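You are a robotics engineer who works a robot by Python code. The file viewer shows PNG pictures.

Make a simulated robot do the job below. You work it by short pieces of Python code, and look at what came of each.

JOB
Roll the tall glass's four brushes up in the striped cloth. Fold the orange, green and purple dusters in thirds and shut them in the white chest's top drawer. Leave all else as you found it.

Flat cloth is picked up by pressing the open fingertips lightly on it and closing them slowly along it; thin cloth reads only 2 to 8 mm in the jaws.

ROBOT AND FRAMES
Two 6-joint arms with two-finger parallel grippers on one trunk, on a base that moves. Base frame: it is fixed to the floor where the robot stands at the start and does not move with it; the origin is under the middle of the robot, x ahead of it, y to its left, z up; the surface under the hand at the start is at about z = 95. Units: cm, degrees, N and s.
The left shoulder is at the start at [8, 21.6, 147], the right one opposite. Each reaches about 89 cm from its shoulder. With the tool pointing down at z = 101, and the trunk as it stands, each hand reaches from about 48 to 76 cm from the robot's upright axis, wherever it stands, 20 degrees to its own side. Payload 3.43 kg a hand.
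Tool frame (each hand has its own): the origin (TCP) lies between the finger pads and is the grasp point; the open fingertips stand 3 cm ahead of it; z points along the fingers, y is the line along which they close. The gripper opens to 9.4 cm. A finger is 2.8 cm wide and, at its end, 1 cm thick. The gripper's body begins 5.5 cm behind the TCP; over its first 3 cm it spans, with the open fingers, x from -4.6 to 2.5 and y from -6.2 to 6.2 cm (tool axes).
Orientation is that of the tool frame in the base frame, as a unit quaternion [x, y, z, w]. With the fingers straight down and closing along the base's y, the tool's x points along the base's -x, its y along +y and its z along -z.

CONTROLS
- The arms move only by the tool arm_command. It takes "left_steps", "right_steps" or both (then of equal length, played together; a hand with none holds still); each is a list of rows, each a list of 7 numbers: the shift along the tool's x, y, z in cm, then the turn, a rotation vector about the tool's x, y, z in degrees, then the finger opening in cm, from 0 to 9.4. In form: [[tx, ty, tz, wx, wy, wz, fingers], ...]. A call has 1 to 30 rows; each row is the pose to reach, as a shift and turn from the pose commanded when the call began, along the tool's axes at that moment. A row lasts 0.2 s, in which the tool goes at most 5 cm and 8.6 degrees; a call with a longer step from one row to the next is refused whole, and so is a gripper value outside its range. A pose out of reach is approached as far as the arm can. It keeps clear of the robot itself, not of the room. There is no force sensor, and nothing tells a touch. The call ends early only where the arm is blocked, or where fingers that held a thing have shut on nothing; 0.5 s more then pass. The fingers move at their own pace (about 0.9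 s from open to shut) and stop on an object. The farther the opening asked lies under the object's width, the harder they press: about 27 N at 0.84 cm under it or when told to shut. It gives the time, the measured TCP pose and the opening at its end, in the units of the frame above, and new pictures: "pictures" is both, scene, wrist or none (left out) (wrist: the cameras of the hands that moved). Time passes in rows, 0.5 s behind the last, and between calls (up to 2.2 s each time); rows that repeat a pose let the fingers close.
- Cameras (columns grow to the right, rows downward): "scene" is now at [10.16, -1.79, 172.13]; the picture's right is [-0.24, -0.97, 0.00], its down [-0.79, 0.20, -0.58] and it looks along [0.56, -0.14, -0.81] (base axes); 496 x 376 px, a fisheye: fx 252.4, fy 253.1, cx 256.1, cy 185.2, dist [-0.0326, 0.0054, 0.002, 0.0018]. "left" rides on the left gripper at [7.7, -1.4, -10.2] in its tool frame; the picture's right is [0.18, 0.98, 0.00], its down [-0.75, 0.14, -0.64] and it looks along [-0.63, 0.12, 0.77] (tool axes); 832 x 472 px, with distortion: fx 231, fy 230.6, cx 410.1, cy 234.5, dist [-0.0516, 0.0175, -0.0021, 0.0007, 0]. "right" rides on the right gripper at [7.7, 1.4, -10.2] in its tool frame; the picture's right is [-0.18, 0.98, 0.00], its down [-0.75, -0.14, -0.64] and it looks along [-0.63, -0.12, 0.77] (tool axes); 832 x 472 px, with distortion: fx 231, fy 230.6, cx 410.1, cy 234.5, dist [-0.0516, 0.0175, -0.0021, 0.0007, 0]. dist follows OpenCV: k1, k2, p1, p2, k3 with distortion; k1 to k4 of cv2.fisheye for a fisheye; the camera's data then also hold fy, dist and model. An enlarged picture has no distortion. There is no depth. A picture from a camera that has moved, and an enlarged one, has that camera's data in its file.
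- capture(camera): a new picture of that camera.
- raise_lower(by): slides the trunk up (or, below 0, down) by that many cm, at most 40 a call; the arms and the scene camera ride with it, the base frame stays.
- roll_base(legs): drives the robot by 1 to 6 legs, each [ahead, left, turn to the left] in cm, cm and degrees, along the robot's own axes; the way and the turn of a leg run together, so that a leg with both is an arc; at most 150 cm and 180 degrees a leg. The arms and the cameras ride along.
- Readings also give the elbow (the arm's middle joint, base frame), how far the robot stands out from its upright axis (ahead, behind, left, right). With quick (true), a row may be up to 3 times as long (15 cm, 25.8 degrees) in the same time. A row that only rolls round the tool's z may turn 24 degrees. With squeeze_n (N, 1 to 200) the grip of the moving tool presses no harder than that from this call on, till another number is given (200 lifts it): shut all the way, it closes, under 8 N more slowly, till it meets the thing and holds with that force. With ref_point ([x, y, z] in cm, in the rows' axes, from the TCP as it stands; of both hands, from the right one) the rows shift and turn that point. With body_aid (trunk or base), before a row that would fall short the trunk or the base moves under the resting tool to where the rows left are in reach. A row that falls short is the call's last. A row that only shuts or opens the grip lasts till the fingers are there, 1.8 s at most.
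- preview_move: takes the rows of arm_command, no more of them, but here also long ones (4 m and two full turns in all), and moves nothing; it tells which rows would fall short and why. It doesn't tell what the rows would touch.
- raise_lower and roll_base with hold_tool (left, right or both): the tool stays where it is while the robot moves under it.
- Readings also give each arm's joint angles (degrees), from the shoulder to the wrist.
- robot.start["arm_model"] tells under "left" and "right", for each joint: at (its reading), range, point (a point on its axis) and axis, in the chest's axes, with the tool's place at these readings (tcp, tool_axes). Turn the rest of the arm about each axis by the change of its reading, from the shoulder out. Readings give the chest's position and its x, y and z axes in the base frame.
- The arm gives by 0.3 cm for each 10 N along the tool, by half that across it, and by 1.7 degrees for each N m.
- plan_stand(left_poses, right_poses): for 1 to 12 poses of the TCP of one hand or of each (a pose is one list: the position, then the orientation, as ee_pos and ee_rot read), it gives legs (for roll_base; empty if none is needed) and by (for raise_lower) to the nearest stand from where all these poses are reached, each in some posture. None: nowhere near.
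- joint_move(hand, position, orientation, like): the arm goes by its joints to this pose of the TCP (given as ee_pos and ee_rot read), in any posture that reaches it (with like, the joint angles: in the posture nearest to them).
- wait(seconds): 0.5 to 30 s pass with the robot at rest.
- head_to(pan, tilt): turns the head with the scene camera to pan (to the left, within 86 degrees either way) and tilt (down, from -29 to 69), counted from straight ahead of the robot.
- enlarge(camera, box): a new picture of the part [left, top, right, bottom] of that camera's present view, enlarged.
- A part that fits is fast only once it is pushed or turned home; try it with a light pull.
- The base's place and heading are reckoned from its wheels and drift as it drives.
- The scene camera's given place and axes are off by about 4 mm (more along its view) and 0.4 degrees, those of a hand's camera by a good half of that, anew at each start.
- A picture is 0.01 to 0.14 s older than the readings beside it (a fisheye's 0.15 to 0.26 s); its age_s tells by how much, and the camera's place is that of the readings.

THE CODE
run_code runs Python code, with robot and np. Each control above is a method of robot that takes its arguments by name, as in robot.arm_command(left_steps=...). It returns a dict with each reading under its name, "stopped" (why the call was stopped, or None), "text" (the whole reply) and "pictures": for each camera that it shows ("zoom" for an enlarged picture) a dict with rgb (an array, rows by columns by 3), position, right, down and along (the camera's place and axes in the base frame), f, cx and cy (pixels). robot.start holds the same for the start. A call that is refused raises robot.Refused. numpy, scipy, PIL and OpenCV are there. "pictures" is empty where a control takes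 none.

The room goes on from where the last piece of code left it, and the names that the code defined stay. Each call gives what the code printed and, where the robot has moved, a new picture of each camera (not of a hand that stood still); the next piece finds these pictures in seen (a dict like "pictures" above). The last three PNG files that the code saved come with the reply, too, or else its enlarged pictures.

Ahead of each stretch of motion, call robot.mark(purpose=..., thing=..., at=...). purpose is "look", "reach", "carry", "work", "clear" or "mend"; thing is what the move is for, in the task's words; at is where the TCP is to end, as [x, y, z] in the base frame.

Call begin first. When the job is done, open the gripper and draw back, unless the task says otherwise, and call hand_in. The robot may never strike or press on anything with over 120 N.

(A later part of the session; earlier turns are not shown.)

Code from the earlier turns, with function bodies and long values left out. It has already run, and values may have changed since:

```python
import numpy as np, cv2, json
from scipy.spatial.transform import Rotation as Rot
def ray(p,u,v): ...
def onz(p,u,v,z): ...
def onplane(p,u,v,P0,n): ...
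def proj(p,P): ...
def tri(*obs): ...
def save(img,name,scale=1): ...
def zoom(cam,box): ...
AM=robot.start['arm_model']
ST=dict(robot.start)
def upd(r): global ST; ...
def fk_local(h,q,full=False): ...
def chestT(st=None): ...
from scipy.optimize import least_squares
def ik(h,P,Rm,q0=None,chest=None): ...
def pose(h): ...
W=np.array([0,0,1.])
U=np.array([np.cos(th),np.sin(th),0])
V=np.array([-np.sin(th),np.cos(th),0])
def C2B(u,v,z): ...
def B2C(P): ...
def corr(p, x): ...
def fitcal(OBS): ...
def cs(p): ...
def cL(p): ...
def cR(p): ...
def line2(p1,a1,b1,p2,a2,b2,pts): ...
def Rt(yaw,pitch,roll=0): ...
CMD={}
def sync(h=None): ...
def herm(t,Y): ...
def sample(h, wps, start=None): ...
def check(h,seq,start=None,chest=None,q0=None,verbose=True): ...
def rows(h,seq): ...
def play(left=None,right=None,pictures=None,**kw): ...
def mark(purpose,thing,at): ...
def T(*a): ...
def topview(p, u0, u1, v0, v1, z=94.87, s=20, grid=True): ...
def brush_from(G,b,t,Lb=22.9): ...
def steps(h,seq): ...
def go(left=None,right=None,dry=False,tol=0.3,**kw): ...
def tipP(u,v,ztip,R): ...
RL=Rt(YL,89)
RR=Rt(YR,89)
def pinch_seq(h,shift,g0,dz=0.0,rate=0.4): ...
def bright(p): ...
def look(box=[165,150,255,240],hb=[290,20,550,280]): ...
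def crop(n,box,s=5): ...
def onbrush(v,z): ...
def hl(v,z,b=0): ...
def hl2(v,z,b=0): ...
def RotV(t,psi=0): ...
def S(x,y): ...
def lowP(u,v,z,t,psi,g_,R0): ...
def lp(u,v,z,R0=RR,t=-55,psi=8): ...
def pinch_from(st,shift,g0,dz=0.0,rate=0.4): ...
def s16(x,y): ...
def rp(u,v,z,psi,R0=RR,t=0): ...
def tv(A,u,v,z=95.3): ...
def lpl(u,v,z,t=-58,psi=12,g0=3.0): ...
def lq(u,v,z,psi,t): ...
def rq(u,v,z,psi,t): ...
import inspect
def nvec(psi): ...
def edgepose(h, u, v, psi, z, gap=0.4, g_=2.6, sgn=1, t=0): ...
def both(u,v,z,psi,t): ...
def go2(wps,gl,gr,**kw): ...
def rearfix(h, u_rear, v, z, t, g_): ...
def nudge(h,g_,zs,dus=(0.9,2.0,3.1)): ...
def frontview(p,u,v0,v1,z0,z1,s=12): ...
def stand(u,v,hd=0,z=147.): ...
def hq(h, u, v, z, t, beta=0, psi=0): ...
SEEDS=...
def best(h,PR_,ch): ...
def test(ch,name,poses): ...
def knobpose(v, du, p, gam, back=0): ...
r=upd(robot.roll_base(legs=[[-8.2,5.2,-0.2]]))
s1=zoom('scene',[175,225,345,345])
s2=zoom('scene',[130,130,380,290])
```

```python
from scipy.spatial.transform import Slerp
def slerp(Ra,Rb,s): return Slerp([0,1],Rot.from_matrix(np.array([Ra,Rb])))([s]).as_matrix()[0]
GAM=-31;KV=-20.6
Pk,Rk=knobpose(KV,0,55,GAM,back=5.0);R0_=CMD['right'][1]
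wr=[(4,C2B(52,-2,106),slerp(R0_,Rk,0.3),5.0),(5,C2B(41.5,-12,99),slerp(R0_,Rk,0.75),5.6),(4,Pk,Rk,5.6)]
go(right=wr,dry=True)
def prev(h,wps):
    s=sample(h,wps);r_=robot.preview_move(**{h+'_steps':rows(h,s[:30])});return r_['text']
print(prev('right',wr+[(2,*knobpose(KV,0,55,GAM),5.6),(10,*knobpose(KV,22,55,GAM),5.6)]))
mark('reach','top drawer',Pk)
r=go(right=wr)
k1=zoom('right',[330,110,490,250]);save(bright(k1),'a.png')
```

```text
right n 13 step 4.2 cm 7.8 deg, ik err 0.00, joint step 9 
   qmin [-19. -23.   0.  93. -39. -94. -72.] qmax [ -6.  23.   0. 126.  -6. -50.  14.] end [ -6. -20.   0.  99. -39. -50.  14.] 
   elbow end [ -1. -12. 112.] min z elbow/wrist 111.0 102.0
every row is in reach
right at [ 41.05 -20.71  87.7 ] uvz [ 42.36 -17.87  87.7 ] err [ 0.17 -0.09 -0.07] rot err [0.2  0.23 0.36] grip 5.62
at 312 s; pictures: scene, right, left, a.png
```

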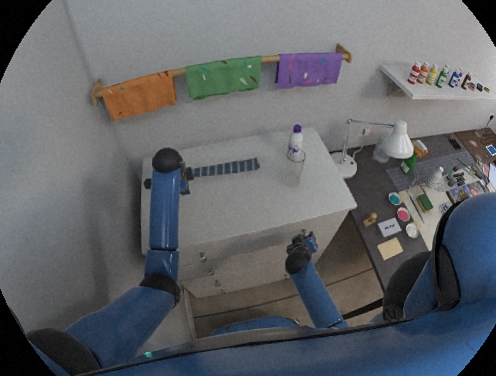

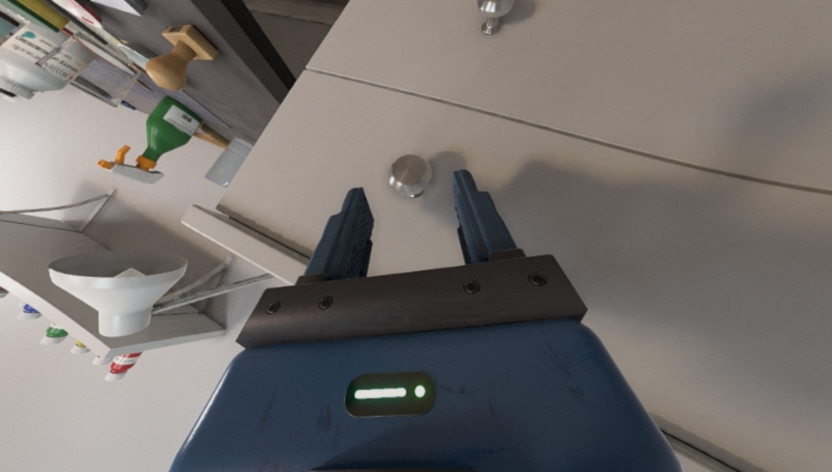

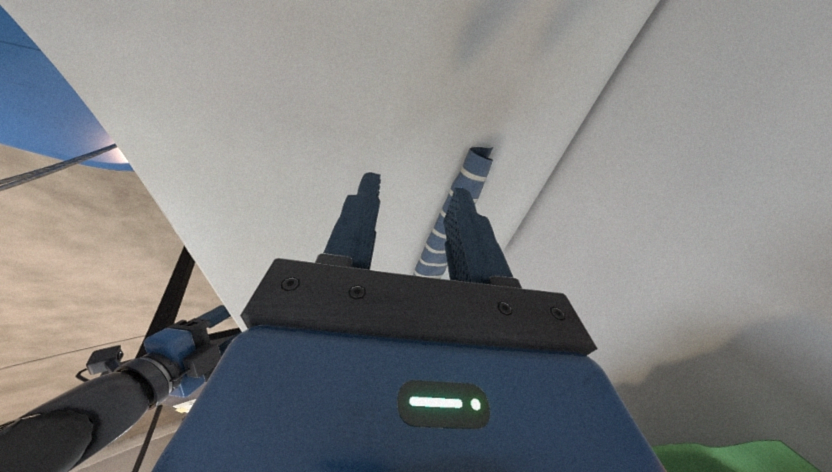

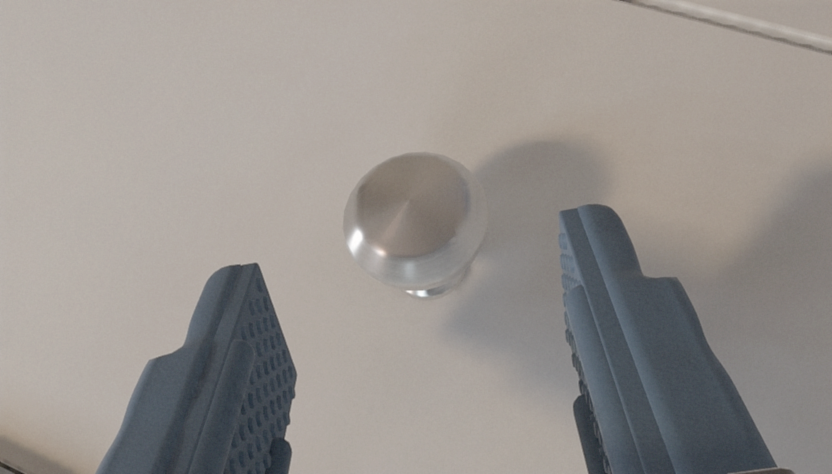

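```python
X,e=T((cR(k1),415,220),(cs(s1),568,141)) if False else (None,None)
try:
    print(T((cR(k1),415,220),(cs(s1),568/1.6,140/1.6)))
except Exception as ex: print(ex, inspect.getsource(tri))
o,d=ray(cR(k1),415,220);o2=B2C(o);d2=B2C(o+d)-o2
for u in (45.5,45.9,46.3): print(u,o2+d2*(u-o2[0])/d2[0],'dia',143/k1['f']*(u-o2[0])/d2[0])
save(frontview(cR(k1),45.9,-27,-14,78,88,60),'a.png')
```

```text
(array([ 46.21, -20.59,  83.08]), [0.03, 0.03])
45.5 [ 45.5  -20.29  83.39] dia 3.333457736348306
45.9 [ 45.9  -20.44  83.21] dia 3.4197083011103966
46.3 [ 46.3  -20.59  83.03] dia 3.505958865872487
at 312 s; pictures: a.png
```

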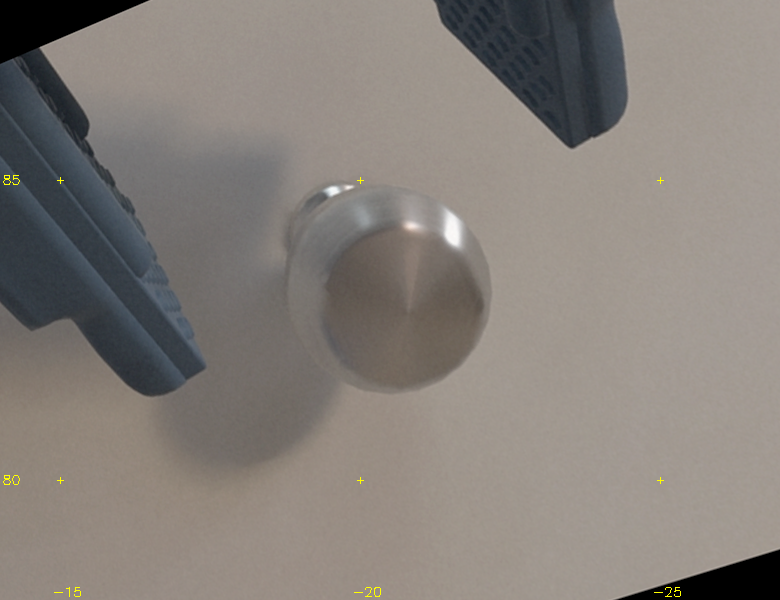

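```python
KV=-20.52
Pk,Rk=knobpose(KV,0,55,GAM)
mark('reach','top drawer',Pk)
s=sample('right',[(4,Pk,Rk,4.8)])+[(Pk,Rk,0)]
r=play(right=s)
k1=zoom('right',[330,110,490,250]);save(bright(k1),'a.png')
```

```text
right at [ 43.75 -23.04  84.19] uvz [ 45.22 -20.01  84.19] err [ 0.15 -0.2  -0.07] rot err [ 0.14  0.17 -0.26] grip 3.4
at 314 s; pictures: scene, right, a.png
```

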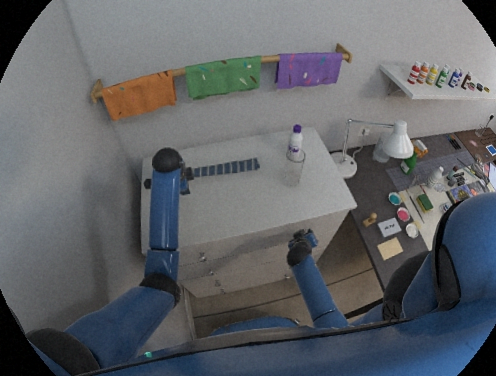

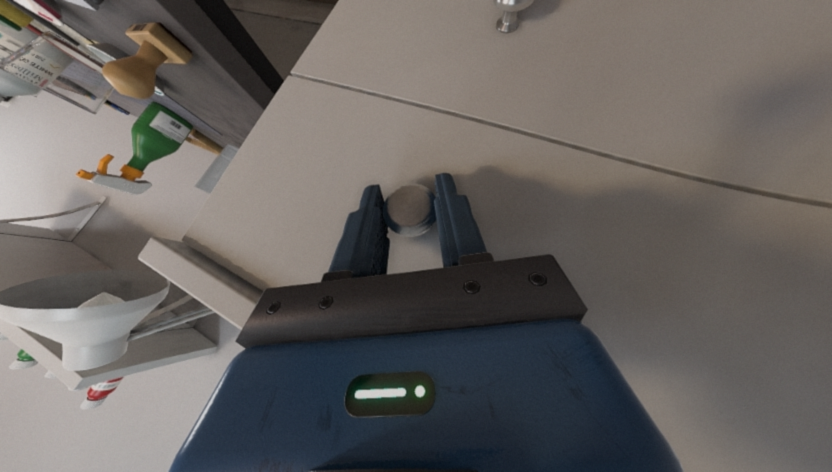

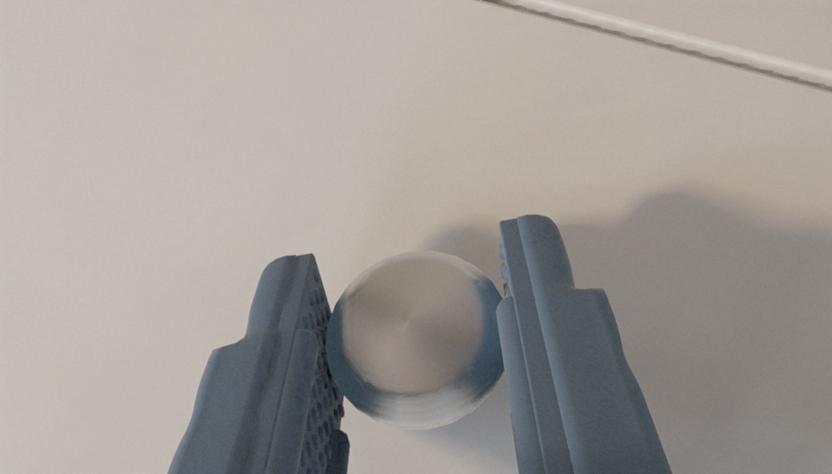

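```python
off=-0.1*V
def kp(du,p=55): 
    P,R=knobpose(KV,du,p,GAM);return P+off,R
wr=[(4,*kp(2.0),0),(8,*kp(16,57),0),(5,*kp(22,60),0)]
go(right=wr,dry=True)
mark('work','top drawer',wr[-1][1])
r=go(right=wr)
s1=zoom('scene',[150,205,370,345]);save(bright(s1),'a.png',1.6)
k1=zoom('right',[330,110,490,250]);save(bright(k1),'b.png')
```

```text
right n 17 step 2.1 cm 0.8 deg, ik err 0.00, joint step 3 
   qmin [-14. -43.   0.  88. -50. -47.  14.] qmax [ -1. -14.   0. 104. -40. -40.  36.] end [-14. -43.   0. 104. -50. -47.  36.] 
   elbow end [-14. -16. 118.] min z elbow/wrist 111.0 99.0
right at [ 22.07 -21.59  84.26] uvz [ 23.49 -20.04  84.26] err [ 0.3  -0.18 -0.06] rot err [0.02 0.11 0.16] grip 3.4
at 318 s; pictures: scene, right, a.png, b.png
```

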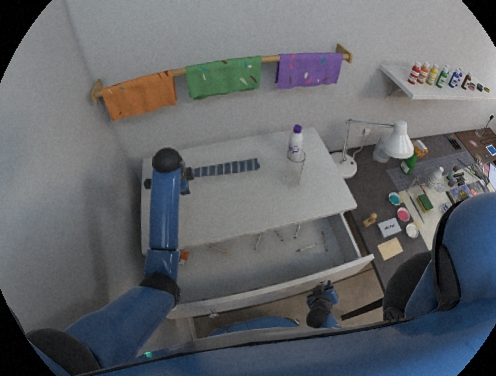

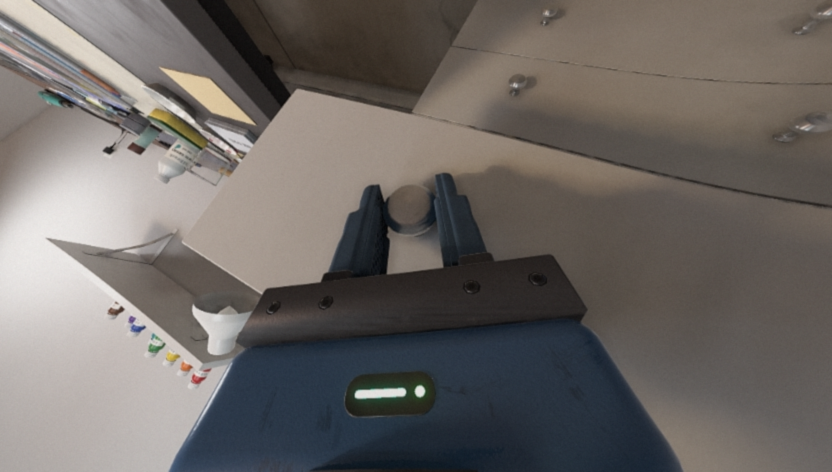

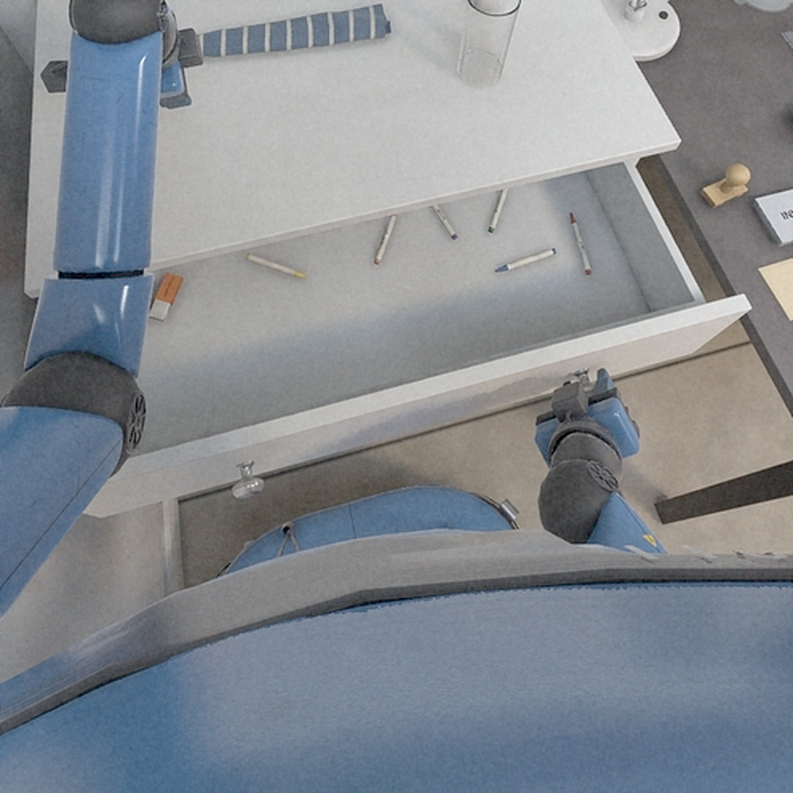

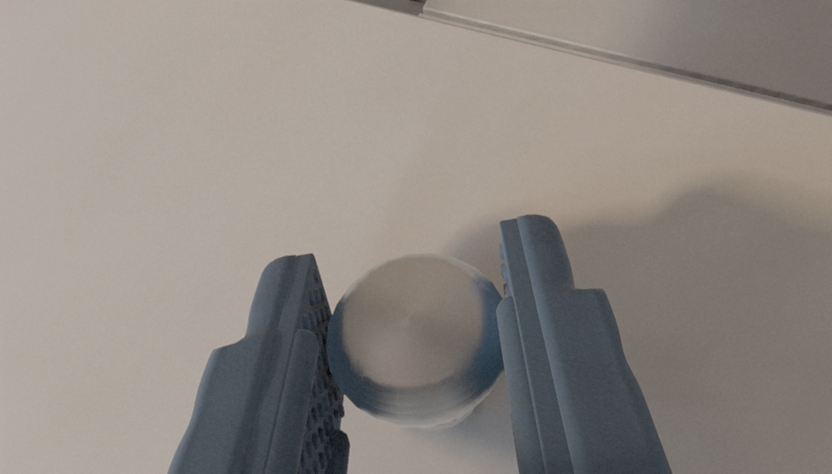

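```python
DR0=s1
save(topview(cs(s1),22,62,-42,42,z=75.5,s=12),'a.png')
save(topview(cs(s1),18,58,-42,42,z=92.3,s=12),'b.png')
s3=zoom('scene',[290,205,380,285]);save(bright(s3),'c.png',1.6)
```

```text
at 318 s; pictures: a.png, b.png, c.png
```

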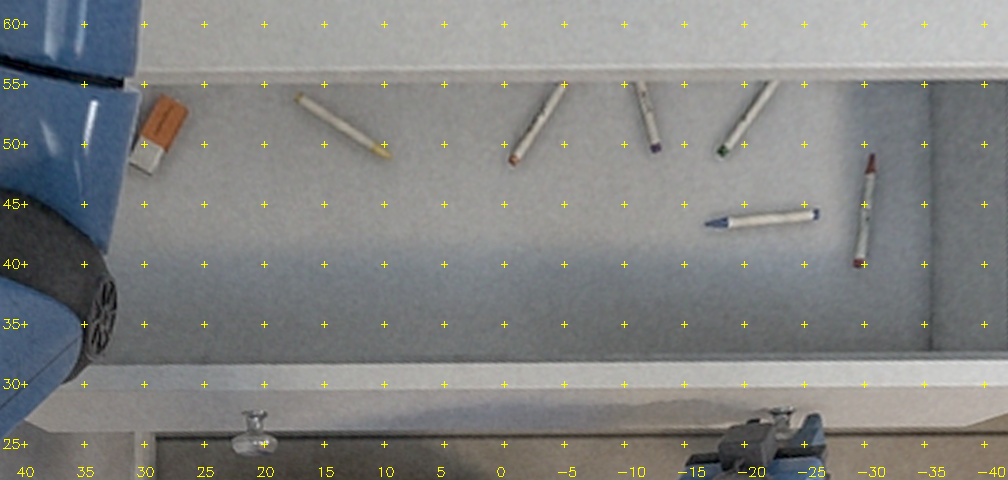

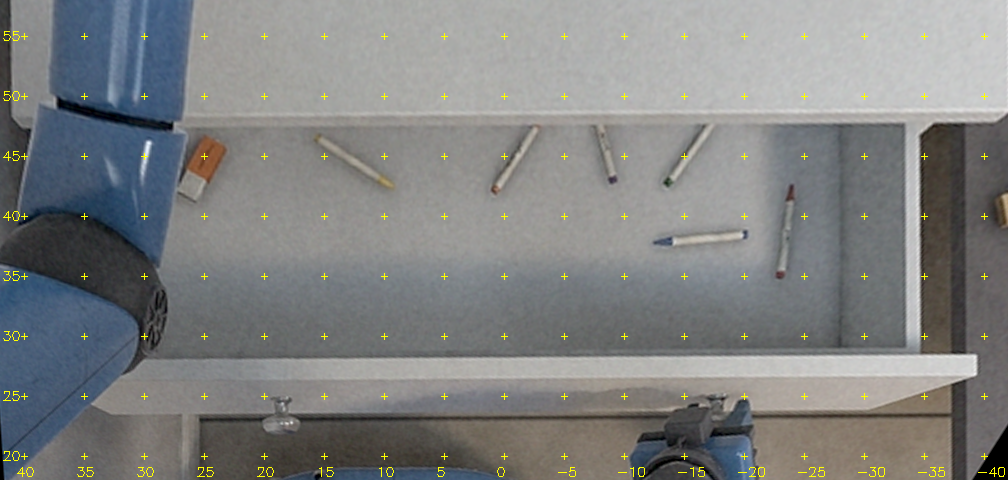

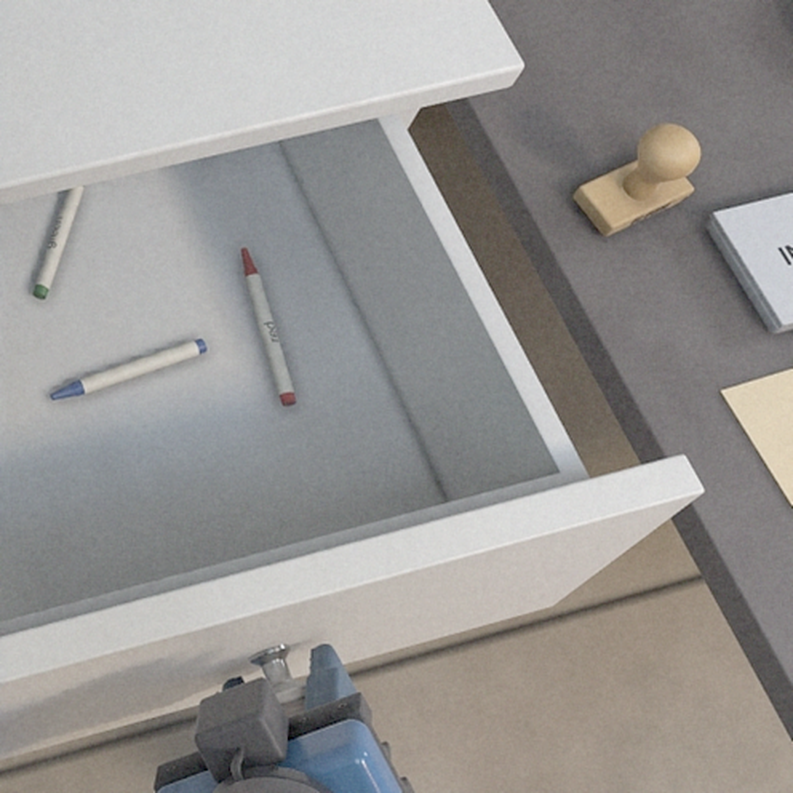

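```python
def fkw(h,q,ch=None):
    cp,cRm=ch or chestT();p,r=fk_local(h,q);return cp+cRm@p,cRm@r
def sampleq(h,wps,start=None,q0=None,ch=None,seeds=None):
    # like sample, but the wrist joints are interpolated, and the fingertip follows the spline
    P,R,g_=start or CMD[h]
    q,_=ik(h,P,R,q0,ch);t=[0];Ts=[P+3*R[:,2]];Qs=[q];gs=[g_]
    for i,w in enumerate(wps):
        n,p,r,gg=w[:4]
        q,e=ik(h,p,r,w[4] if len(w)>4 else q,ch)
        if e>0.2: print('  waypoint',i,h,'ik err',round(e,2),q.round())
        t.append(t[-1]+n);Ts.append(p+3*r[:,2]);Qs.append(q);gs.append(gg)
    t=np.array(t,float);tt=np.arange(1,int(round(t[-1]))+1)
    TT=herm(t,Ts)(tt);QQ=herm(t,np.array(Qs))(tt);GG=np.interp(tt,t,gs);out=[];qq=[]
    for T_,q,g_ in zip(TT,QQ,GG):
        def f(x):
            q2=q.copy();q2[[0,1,3]]=x;p,r=fkw(h,q2,ch);return p+3*r[:,2]-T_
        s=least_squares(f,q[[0,1,3]]);q2=q.copy();q2[[0,1,3]]=s.x
        p,r=fkw(h,q2,ch);out.append((T_-3*r[:,2],r,float(g_)));qq.append(q2)
    return out,np.array(qq)
def goq(left=None,right=None,dry=False,show=False,**kw):
    Wp={h:w for h,w in(('left',left),('right',right)) if w}
    n0=max(sum(x[0] for x in w) for w in Wp.values());n=n0
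    while True:
        S={h:sampleq(h,[(x[0]*n/n0,)+tuple(x[1:]) for x in w]) for h,w in Wp.items()}
        s={h:S[h][0] for h in S}
        m=np.max([steps(h,s[h]) for h in s],0)
        if m[0]<4.9 and m[1]<8.5:break
        n+=1
    ok=True;cp,cRm=chestT()
    for h in s:
        Q=S[h][1];rg=np.array(AM[h]['range'])
        bad=(Q<rg[:,0]-.01)|(Q>rg[:,1]+.01)
        if bad.any(): ok=False;print('BAD',h,np.argwhere(bad).tolist())
        if dry:
            print(h,'rows',len(Q),'qmin',Q.min(0).round(),'qmax',Q.max(0).round())
            if show:
                for (p,r,g_),q in zip(s[h],Q):
                    el=cp+fk_local(h,q,True)[2]@cRm.T
                    print('   tip',B2C(p+3*r[:,2]).round(0),'cam',B2C(p+r@[11.5,0,-13]).round(0),'wr',B2C(el[5]).round(0),'el',B2C(el[3]).round(0),q[[0,1,3,4,5,6]].round())
    if dry or not ok:return s
    return play(**s,**kw)
def railpose(h,ue,v,ze,p,beta,g_,s=1.8,below=0,back=0):
    # the flap's edge (ue,v,ze) meets the lower pad s cm from its tip
    a_=np.cos(np.radians(p))*U+np.sin(np.radians(p))*W;n_=-np.sin(np.radians(p))*U+np.cos(np.radians(p))*W
    R=hq(h,0,0,0,-90-p,beta)[1]
    tip=C2B(ue,v,ze)+s*a_+s*np.tan(np.radians(beta))*V+n_*g_/2-below*W-back*R[:,2]
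    return tip-3*R[:,2],R
UPL=[-3,37,0,48,38,44,-121];UPR=[-22,50,0,25,-9,43,-95]
for p in (35,40):
    print(p,ik('left',*railpose('left',82.8,38.2,125.1,p,24,3),UPL),ik('right',*railpose('right',82.8,21,125.1,p,24,3),UPR),ik('right',*railpose('right',82.8,21,125.1,p,24,3,below=1),UPR))
print(ST['left_joint angles'],ST['right_joint angles'])
```

```text
35 (array([  -1.64,   37.76,    0.  ,   48.81,   35.8 ,   44.87, -118.18]), 5.816160857189644e-14) (array([-22.53,  57.04,   0.  ,  12.48,  -7.77,  51.06, -97.96]), 0.6712332709355066) (array([-22.54,  56.41,   0.  ,  12.48,  -7.7 ,  51.03, -98.08]), 1.0202745823402486)
40 (array([  -1.61,   41.53,    0.  ,   39.22,   30.55,   53.93, -110.38]), 9.401008819719175e-14) (array([-22.25,  56.57,   0.  ,  12.48,  -8.89,  54.02, -99.33]), 1.716435987703915) (array([-22.26,  55.94,   0.  ,  12.48,  -8.83,  53.97, -99.45]), 2.066166841682048)
[-13.8, 24.3, 0.0, 91.4, -4.1, -94.0, -77.7] [-9.8, -42.9, 0.0, 104.4, -49.1, -43.7, 32.5]
at 318 s; pictures: none, as the robot has not moved
```

```python
PO=33
def up(PR_,dz): return PR_[0]+dz*W,PR_[1]
preL=up(railpose('left',82.8,38.2,125.1,PO,24,3,below=1,back=6),2.5);preR=up(railpose('right',82.8,21,125.1,PO,24,3,below=1,back=6),2.5)
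Pn,Rn,_=CMD['right']
Rm_=Rot.from_rotvec(U*np.radians(-28)).as_matrix()@Rt(-3.9,62)
wr=[(3,C2B(22.6,-16.8,90),Rm_,5.2),(3,C2B(24.5,-12.5,98.5),Rot.from_rotvec(U*np.radians(-22)).as_matrix()@Rt(-3.9,60),4.6),(18,*preR,3.0,UPR)]
wl=[(6,*CMD['left'][:2],4.6),(18,*preL,3.0,UPL)]
sv=CMD['right'];CMD['right']=(Pn,Rn,5.2)
S=goq(left=wl,right=wr,dry=True,show=True)
CMD['right']=sv
print(robot.preview_move(left_steps=rows('left',S['left'][:30]),right_steps=rows('right',S['right'][:30]))['text'])
```

```text
56.  20. 126.] el [ 27.  27. 115.] [-14.  24.  93.  -4. -94. -78.]
   tip [ 65.  20. 104.] cam [ 59.  31. 119.] wr [ 56.  20. 126.] el [ 27.  27. 115.] [-14.  24.  93.  -4. -94. -78.]
   tip [ 65.  20. 104.] cam [ 59.  31. 119.] wr [ 56.  20. 126.] el [ 27.  27. 115.] [-14.  24.  93.  -4. -94. -78.]
   tip [ 65.  20. 104.] cam [ 59.  31. 119.] wr [ 56.  20. 126.] el [ 27.  27. 115.] [-14.  24.  93.  -4. -94. -78.]
   tip [ 65.  20. 104.] cam [ 59.  32. 119.] wr [ 56.  20. 126.] el [ 26.  27. 115.] [-14.  23.  93.  -4. -94. -78.]
   tip [ 65.  20. 105.] cam [ 58.  32. 119.] wr [ 55.  21. 126.] el [ 26.  28. 115.] [-13.  22.  95.  -3. -92. -79.]
   tip [ 65.  20. 105.] cam [ 58.  33. 119.] wr [ 54.  22. 126.] el [ 25.  28. 114.] [-12.  21.  97.  -2. -90. -80.]
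   tip [ 65.  21. 106.] cam [ 58.  33. 118.] wr [ 53.  23. 126.] el [ 24.  28. 114.] [-11.  19.  99.  -1. -86. -81.]
   tip [ 66.  21. 106.] cam [ 58.  34. 118.] wr [ 52.  24. 125.] el [ 23.  29. 113.] [-10.  17. 101.   0. -82. -82.]
   tip [ 66.  22. 107.] cam [ 57.  35. 118.] wr [ 51.  25. 125.] el [ 22.  29. 113.] [ -9.  15. 103.   2. -77. -84.]
   tip [ 67.  22. 108.] cam [ 57.  36. 118.] wr [ 50.  26. 124.] el [ 21.  30. 113.] [ -7.  13. 105.   4. -72. -86.]
   tip [ 68.  23. 109.] cam [ 57.  37. 117.] wr [ 50.  27. 123.] el [ 20.  30. 112.] [ -6.  11. 106.   6. -66. -89.]
   tip [ 68.  24. 110.] cam [ 57.  38. 117.] wr [ 49.  28. 123.] el [ 19.  31. 112.] [ -4.  10. 106.   8. -59. -91.]
   tip [ 69.  25. 111.] cam [ 57.  39. 117.] wr [ 49.  29. 122.] el [ 18.  31. 112.] [ -3.   9. 106.  11. -53. -94.]
   tip [ 70.  26. 112.] cam [ 57.  40. 117.] wr [ 48.  30. 121.] el [ 18.  31. 112.] [ -2.   8. 105.  13. -45. -96.]
   tip [ 71.  27. 113.] cam [ 57.  41. 116.] wr [ 48.  31. 120.] el [ 17.  31. 112.] [ -1.   7. 104.  16. -38. -99.]
   tip [ 71.  28. 114.] cam [ 57.  42. 116.] wr [ 49.  31. 118.] el [ 17.  31. 111.] [   0.    7.  102.   18.  -31. -102.]
   tip [ 72.  29. 116.] cam [ 58.  42. 116.] wr [ 49.  32. 117.] el [ 18.  32. 112.] [   0.    7.  100.   21.  -23. -105.]
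   tip [ 73.  30. 117.] cam [ 58.  43. 115.] wr [ 50.  32. 116.] el [ 18.  32. 112.] [   1.    8.   97.   24.  -16. -107.]
   tip [ 74.  30. 118.] cam [ 59.  43. 115.] wr [ 50.  32. 116.] el [ 19.  32. 112.] [   0.    9.   94.   26.   -8. -110.]
   tip [ 74.  31. 119.] cam [ 59.  43. 115.] wr [ 51.  32. 115.] el [ 20.  32. 112.] [   0.   11.   91.   29.   -1. -113.]
   tip [ 75.  32. 120.] cam [ 60.  43. 115.] wr [ 52.  31. 114.] el [ 21.  31. 112.] [  -0.   12.   88.   31.    6. -116.]
   tip [ 76.  33. 121.] cam [ 60.  43. 115.] wr [ 54.  31. 114.] el [ 22.  31. 113.] [  -1.   14.   84.   34.   12. -118.]
   tip [ 76.  34. 122.] cam [ 61.  43. 115.] wr [ 55.  30. 114.] el [ 23.  31. 113.] [  -2.   17.   81.   36.   18. -120.]
   tip [ 77.  35. 123.] cam [ 61.  42. 115.] wr [ 56.  30. 113.] el [ 24.  31. 114.] [  -2.   19.   77.   38.   24. -122.]
   tip [ 78.  35. 124.] cam [ 61.  42. 115.] wr [ 57.  29. 113.] el [ 25.  31. 114.] [  -3.   21.   74.   39.   28. -124.]
   tip [ 78.  36. 125.] cam [ 62.  42. 115.] wr [ 58.  29. 114.] el [ 27.  30. 115.] [  -3.   23.   71.   41.   33. -126.]
   tip [ 78.  36. 125.] cam [ 62.  41. 115.] wr [ 59.  28. 114.] el [ 28.  30. 116.] [  -4.   25.   69.   42.   36. -127.]
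   tip [ 79.  36. 125.] cam [ 63.  41. 115.] wr [ 60.  28. 114.] el [ 28.  30. 116.] [  -4.   26.   67.   43.   38. -128.]
   tip [ 79.  37. 126.] cam [ 63.  41. 115.] wr [ 61.  28. 114.] el [ 29.  30. 116.] [  -4.   27.   66.   43.   40. -129.]
   tip [ 79.  37. 126.] cam [ 63.  41. 115.] wr [ 61.  27. 114.] el [ 29.  30. 116.] [  -4.   27.   65.   44.   41. -129.]
right rows 36 qmin [-49. -48.   0.  49. -49. -84. -93.] qmax [-16.  37.   0. 145. -11.  34.  47.]
   tip [ 25. -21.  83.] cam [  7. -17.  90.] wr [ 13. -11. 100.] el [-12. -18. 118.] [-16. -44. 106. -49. -48.  37.]
   tip [ 24. -20.  84.] cam [  7. -16.  91.] wr [ 13. -10. 101.] el [-12. -20. 119.] [-23. -44. 109. -47. -55.  40.]
   tip [ 24. -19.  85.] cam [  6. -15.  93.] wr [ 13.  -9. 103.] el [-11. -24. 119.] [-31. -45. 113. -44. -62.  44.]
   tip [ 24. -18.  87.] cam [  6. -14.  94.] wr [ 13.  -9. 105.] el [-10. -26. 119.] [-38. -46. 117. -42. -69.  47.]
   tip [ 24. -18.  88.] cam [  6. -14.  96.] wr [ 13.  -8. 107.] el [ -9. -28. 120.] [-43. -47. 120. -40. -73.  47.]
   tip [ 24. -17.  90.] cam [  7. -13.  98.] wr [ 13.  -7. 109.] el [ -8. -29. 120.] [-46. -48. 124. -39. -77.  47.]
   tip [ 25. -16.  92.] cam [  7. -12. 100.] wr [ 13.  -7. 111.] el [ -7. -30. 120.] [-48. -48. 128. -38. -80.  46.]
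   tip [ 25. -15.  94.] cam [  7. -11. 102.] wr [ 14.  -6. 113.] el [ -7. -30. 120.] [-49. -47. 132. -37. -83.  46.]
   tip [ 26. -13.  96.] cam [  8. -10. 104.] wr [ 14.  -6. 115.] el [ -7. -29. 120.] [-48. -47. 135. -36. -84.  45.]
   tip [ 27. -12.  98.] cam [  9. -10. 105.] wr [ 15.  -6. 117.] el [ -7. -29. 119.] [-47. -46. 138. -35. -83.  44.]
   tip [ 28. -11.  99.] cam [ 10.  -9. 106.] wr [ 15.  -5. 118.] el [ -7. -28. 119.] [-45. -46. 140. -34. -82.  41.]
   tip [ 29. -10. 101.] cam [ 11.  -9. 107.] wr [ 16.  -5. 119.] el [ -8. -27. 119.] [-43. -45. 142. -33. -79.  38.]
   tip [ 31.  -8. 102.] cam [ 12.  -8. 108.] wr [ 16.  -5. 120.] el [ -8. -26. 118.] [-41. -43. 144. -32. -77.  34.]
   tip [ 33.  -7. 104.] cam [ 14.  -8. 108.] wr [ 17.  -5. 121.] el [ -7. -25. 118.] [-39. -42. 145. -31. -73.  30.]
   tip [ 35.  -5. 105.] cam [ 16.  -8. 108.] wr [ 18.  -5. 121.] el [ -7. -24. 117.] [-37. -40. 145. -30. -69.  25.]
   tip [ 37.  -4. 107.] cam [ 18.  -8. 108.] wr [ 19.  -5. 122.] el [ -7. -23. 116.] [-35. -38. 144. -28. -64.  19.]
   tip [ 40.  -2. 108.] cam [ 21.  -8. 108.] wr [ 20.  -4. 121.] el [ -6. -21. 115.] [-33. -35. 143. -27. -59.  13.]
   tip [ 42.  -1. 110.] cam [ 24.  -8. 108.] wr [ 22.  -4. 121.] el [ -5. -20. 114.] [-32. -32. 141. -26. -53.   6.]
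   tip [ 45.   1. 111.] cam [ 27.  -8. 108.] wr [ 24.  -3. 121.] el [ -3. -19. 113.] [-30. -29. 138. -25. -47.  -1.]
   tip [ 48.   3. 113.] cam [ 31.  -7. 108.] wr [ 26.  -2. 120.] el [ -1. -17. 113.] [-29. -25. 135. -23. -41.  -8.]
   tip [ 50.   4. 114.] cam [ 35.  -7. 108.] wr [ 28.  -2. 119.] el [  1. -16. 112.] [-27. -21. 131. -22. -34. -15.]
   tip [ 53.   6. 115.] cam [ 39.  -7. 109.] wr [ 31.  -1. 118.] el [  3. -15. 111.] [-26. -17. 126. -21. -28. -23.]
   tip [ 56.   7. 117.] cam [ 43.  -6. 110.] wr [ 34.  -0. 117.] el [  5. -13. 111.] [-25. -12. 121. -20. -21. -30.]
   tip [ 59.   9. 118.] cam [ 47.  -5. 110.] wr [ 37.   1. 117.] el [  8. -12. 111.] [-24.  -8. 115. -19. -15. -38.]
   tip [ 61.  10. 119.] cam [ 51.  -5. 111.] wr [ 40.   2. 116.] el [ 11. -11. 111.] [-24.  -3. 109. -18.  -8. -45.]
   tip [ 64.  12. 120.] cam [ 54.  -4. 113.] wr [ 43.   3. 115.] el [ 14. -10. 111.] [-23.   2. 102. -17.  -2. -52.]
   tip [ 66.  13. 121.] cam [ 58.  -3. 114.] wr [ 46.   4. 115.] el [ 16.  -9. 111.] [-23.   7.  96. -16.   4. -59.]
   tip [ 69.  14. 122.] cam [ 60.  -2. 115.] wr [ 49.   5. 114.] el [ 19.  -7. 112.] [-23.  12.  89. -15.   9. -65.]
   tip [ 71.  15. 123.] cam [ 63.  -1. 116.] wr [ 51.   6. 114.] el [ 22.  -6. 113.] [-22.  16.  82. -14.  15. -71.]
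   tip [ 73.  16. 124.] cam [ 65.  -1. 117.] wr [ 54.   7. 114.] el [ 24.  -5. 114.] [-22.  21.  75. -13.  19. -76.]
   tip [ 75.  17. 124.] cam [ 67.   0. 118.] wr [ 56.   7. 114.] el [ 26.  -5. 116.] [-22.  25.  68. -13.  24. -81.]
   tip [ 76.  18. 125.] cam [ 68.   1. 119.] wr [ 58.   8. 114.] el [ 28.  -4. 117.] [-22.  29.  62. -12.  27. -85.]
   tip [ 77.  18. 125.] cam [ 69.   1. 120.] wr [ 59.   9. 114.] el [ 30.  -3. 118.] [-22.  32.  57. -12.  30. -88.]
   tip [ 78.  19. 126.] cam [ 70.   2. 120.] wr [ 60.   9. 114.] el [ 31.  -3. 119.] [-22.  35.  53. -11.  32. -91.]
   tip [ 79.  19. 126.] cam [ 71.   2. 121.] wr [ 61.   9. 114.] el [ 32.  -3. 120.] [-22.  36.  50. -11.  34. -92.]
   tip [ 79.  19. 126.] cam [ 71.   2. 121.] wr [ 61.   9. 114.] el [ 32.  -2. 120.] [-22.  37.  49. -11.  34. -93.]
every row is in reach
at 318 s; pictures: scene
```

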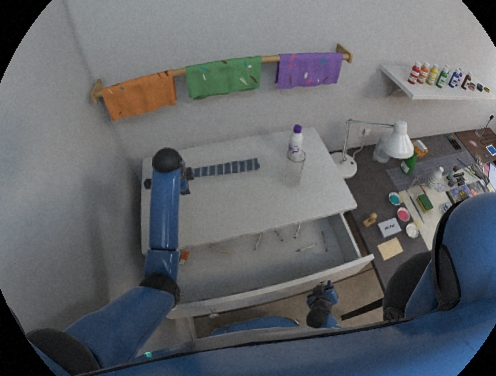

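```python
def RG(gam,p): return Rot.from_rotvec(U*np.radians(gam)).as_matrix()@Rt(-3.9,p)
wr=[(2,C2B(22.7,-18.3,89),RG(-23,62),5.2),(3,C2B(25.5,-16.0,98.5),RG(-14,62),4.6),(18,*preR,3.0,UPR)]
wl=[(5,*CMD['left'][:2],4.6),(18,*preL,3.0,UPL)]
mark('clear','top drawer',wr[1][1])
r=play(right=[(Pn,Rn,5.2)])
S=goq(left=wl,right=wr,dry=True)
cp,cRm=chestT();Q=sampleq('right',[(x[0]*len(S['right'])/23,)+x[1:] for x in wr])[1]
print('elbow v',min(B2C((cp+fk_local('right',q,True)[2]@cRm.T)[3])[1] for q in Q),[B2C(p+3*r_[:,2]).round(1).tolist() for p,r_,_ in S['right'][:9]])
n1=7
r=play(left=S['left'][:n1],right=S['right'][:n1]) if False else None
mark('reach','orange duster',preR[0])
r=play(**S)
print(ST['left_joint angles'],ST['right_joint angles'],ST['chest position'])
```

```text
right at [ 21.98 -21.59  84.3 ] uvz [ 23.4  -20.05  84.3 ] err [ 0.21 -0.18 -0.02] rot err [0.04 0.08 0.06] grip 5.22
left rows 31 qmin [ -14.    7.    0.   65.   -4.  -94. -128.] qmax [  1.  27.   0. 106.  44.  41. -78.]
right rows 31 qmin [-22. -49.   0.  49. -46. -61. -93.] qmax [  0.  37.   0. 144. -11.  34.  31.]
elbow v -17.005127195156074 [[24.5, -20.8, 83.0], [24.2, -19.9, 85.1], [24.1, -19.1, 87.2], [24.5, -18.5, 89.5], [25.3, -17.9, 92.1], [26.2, -17.2, 94.5], [27.2, -16.4, 96.4], [28.4, -15.4, 98.1], [29.9, -14.2, 99.9]]
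left at [ 79.01  30.03 124.31] uvz [ 76.78  35.33 124.31] err [ 0.23 -0.17 -0.02] rot err [ 0.19 -0.11 -0.18] grip 3.11
right at [ 77.98  12.6  124.21] uvz [ 76.94  17.87 124.21] err [ 0.28 -0.14 -0.19] rot err [0.25 0.42 0.09] grip 3.11
[-4.4, 27.8, 0.0, 64.2, 42.9, 40.9, -127.9] [-21.9, 37.3, 0.0, 48.2, -10.9, 34.5, -92.4] [1.76, 9.81, 146.98]
at 328 s; pictures: scene, right, left
```

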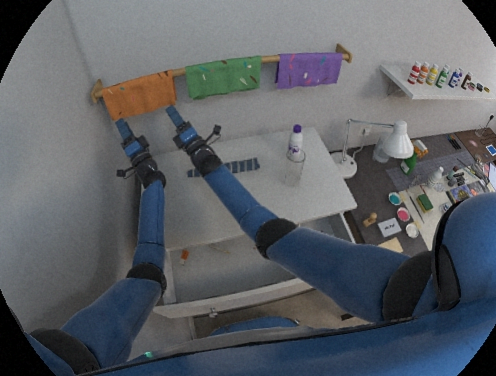

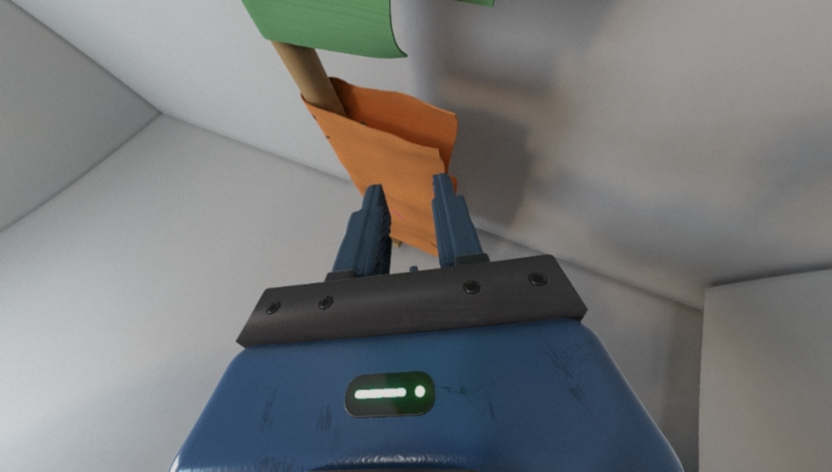

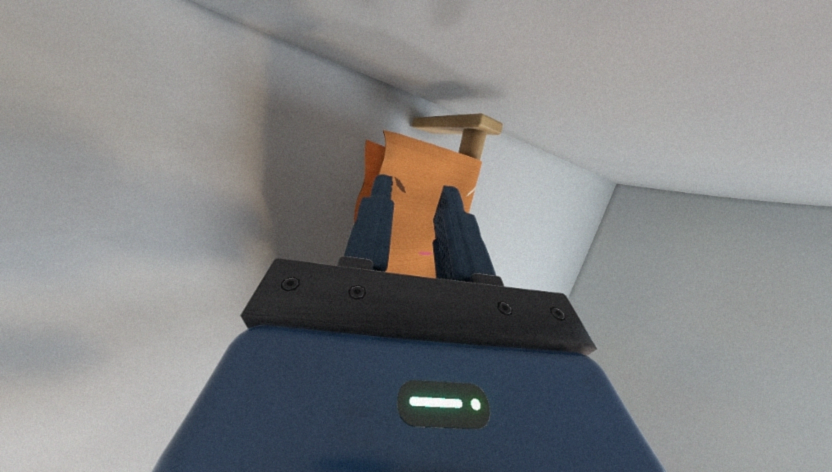

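```python
zs=zoom('scene',[95,80,185,135]);zl=zoom('left',[330,100,490,220]);zr=zoom('right',[340,80,500,200])
save(bright(zs),'a.png',1.6);save(bright(zl),'b.png');save(bright(zr),'c.png')
```

```text
at 328 s; pictures: a.png, b.png, c.png
```

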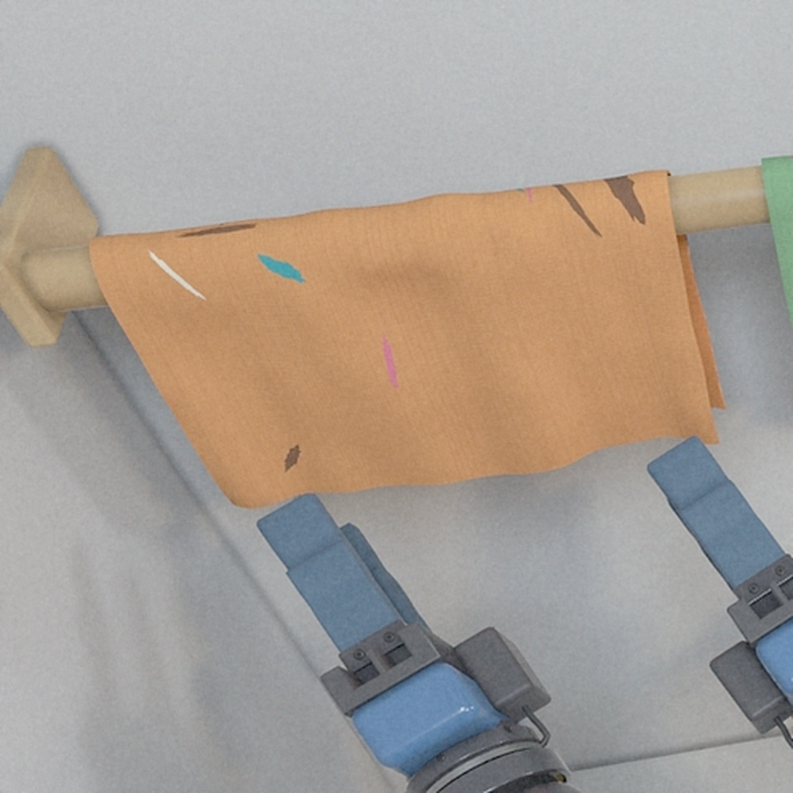

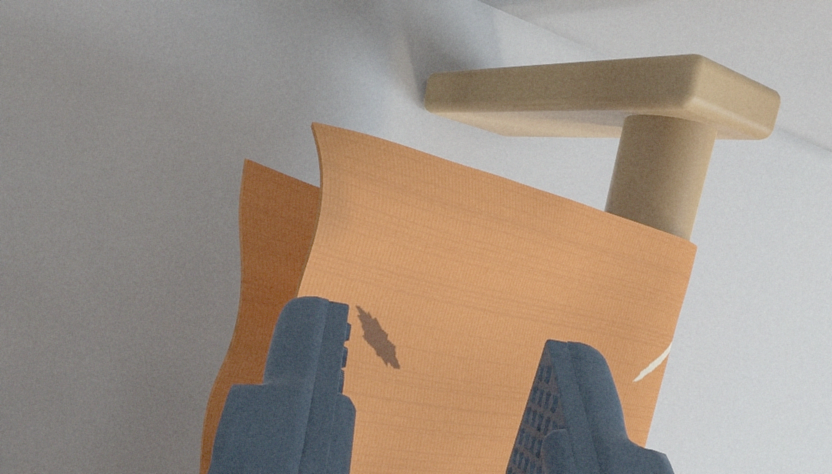

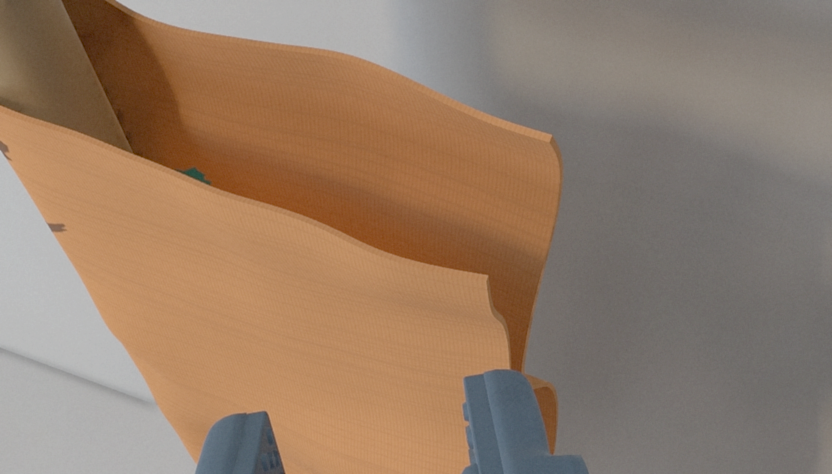

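```python
k=1/1.6
print('right corner',T((cs(zs),718*k,443*k),(cR(zr),487,275)))
print('rear right corner',T((cs(zs),724*k,408*k),(cR(zr),553,136)))
print('mark',T((cs(zs),292*k,458*k),(cL(zl),378,337)))
print('left corner?',T((cs(zs),228*k,498*k),(cL(zl),313,123)))
def onzC(p,x,y,z): return B2C(onz(p,x,y,z))
for z in (125.0,125.3):
    print(z,'scene edge',[onzC(cs(zs),x*k,y*k,z).round(1)[:2].tolist() for x,y in ((243,508),(280,502),(330,492),(520,474),(600,449),(650,442),(680,440),(718,443))])
    print('   left cam',[onzC(cL(zl),x,y,z).round(1)[:2].tolist() for x,y in ((313,123),(321,180),(311,250),(298,295),(245,160),(240,290))])
    print('   right cam',[onzC(cR(zr),x,y,z).round(1)[:2].tolist() for x,y in ((487,275),(497,315),(510,360),(553,136),(545,270),(527,370))])
```

```text
right corner (array([ 82.6 ,  17.95, 125.1 ]), [0.01, 0.01])
rear right corner (array([ 85.48,  17.52, 125.16]), [0.0, 0.0])
mark (array([ 82.56,  37.11, 127.42]), [0.3, 0.3])
left corner? (array([ 82.99,  40.92, 125.55]), [0.39, 0.39])
125.0 scene edge [[82.9, 40.9], [82.9, 39.2], [83.2, 36.9], [82.5, 27.8], [83.6, 23.9], [83.6, 21.4], [83.4, 19.9], [82.7, 18.0]]
   left cam [[82.3, 40.4], [81.8, 39.5], [81.8, 38.3], [82.1, 37.5], [84.8, 39.8], [84.4, 37.3]]
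   right cam [[82.4, 17.7], [82.7, 18.9], [83.1, 20.6], [85.1, 17.2], [84.8, 19.9], [83.8, 21.8]]
125.3 scene edge [[82.4, 40.7], [82.5, 39.0], [82.7, 36.7], [82.0, 27.6], [83.2, 23.8], [83.2, 21.3], [83.0, 19.8], [82.3, 17.9]]
   left cam [[82.8, 40.5], [82.3, 39.5], [82.3, 38.3], [82.6, 37.5], [85.4, 39.8], [85.0, 37.2]]
   right cam [[83.0, 18.4], [83.2, 19.6], [83.7, 21.4], [85.8, 17.8], [85.5, 20.6], [84.5, 22.7]]
at 328 s; pictures: none, as the robot has not moved
```

```python
GL=dict(ue=82.4,v=38.2,ze=125.3,p=PO,beta=24,s=1.7);GR=dict(ue=83.1,v=19.9,ze=125.15,p=PO,beta=24,s=1.5)
gL=railpose('left',g_=3.1,**GL);gR=railpose('right',g_=3.1,**GR)
mark('reach','orange duster',gR[0])
r=upd(robot.raise_lower(by=-2.5));sync()
wl=[(4,*railpose('left',g_=3.1,below=1.0,back=0.3,**GL),3.1),(3,*gL,3.1)]
wr=[(4,*railpose('right',g_=3.1,below=1.0,back=0.3,**GR),3.1),(3,*gR,3.1)]
go(left=wl,right=wr,dry=True)
r=go(left=wl,right=wr)
zs=zoom('scene',[90,70,190,135]);zl=zoom('left',[335,120,495,250]);zr=zoom('right',[330,120,490,250])
save(bright(zs),'a.png',1.6);save(bright(zl),'b.png');save(bright(zr),'c.png')
```

```text
left n 7 step 1.8 cm 0.1 deg, ik err 0.00, joint step 2 
   qmin [  -4.   29.    0.   58.   42.   37. -128.] qmax [  -2.   35.    0.   63.   43.   41. -126.] end [  -2.   35.    0.   59.   43.   37. -128.] 
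   elbow end [ 35.  28. 117.] min z elbow/wrist 115.0 112.0
right n 7 step 1.7 cm 0.2 deg, ik err 0.00, joint step 7 
   qmin [-22.  39.   0.  29. -11.  35. -94.] qmax [-22.  50.   0.  46. -10.  41. -93.] end [-22.  50.   0.  32. -11.  39. -93.] 
   elbow end [ 37.  -3. 124.] min z elbow/wrist 119.0 112.0
left at [ 83.09  32.17 125.92] uvz [ 80.71  37.75 125.92] err [ 0.04 -0.04 -0.1 ] rot err [-0.27 -0.06  0.35] grip 3.11
right at [ 82.41  13.74 125.71] uvz [ 81.28  19.31 125.71] err [ 0.05  0.01 -0.08] rot err [-0.18  0.11  0.1 ] grip 3.11
at 331 s; pictures: scene, right, left, a.png, b.png, c.png
```

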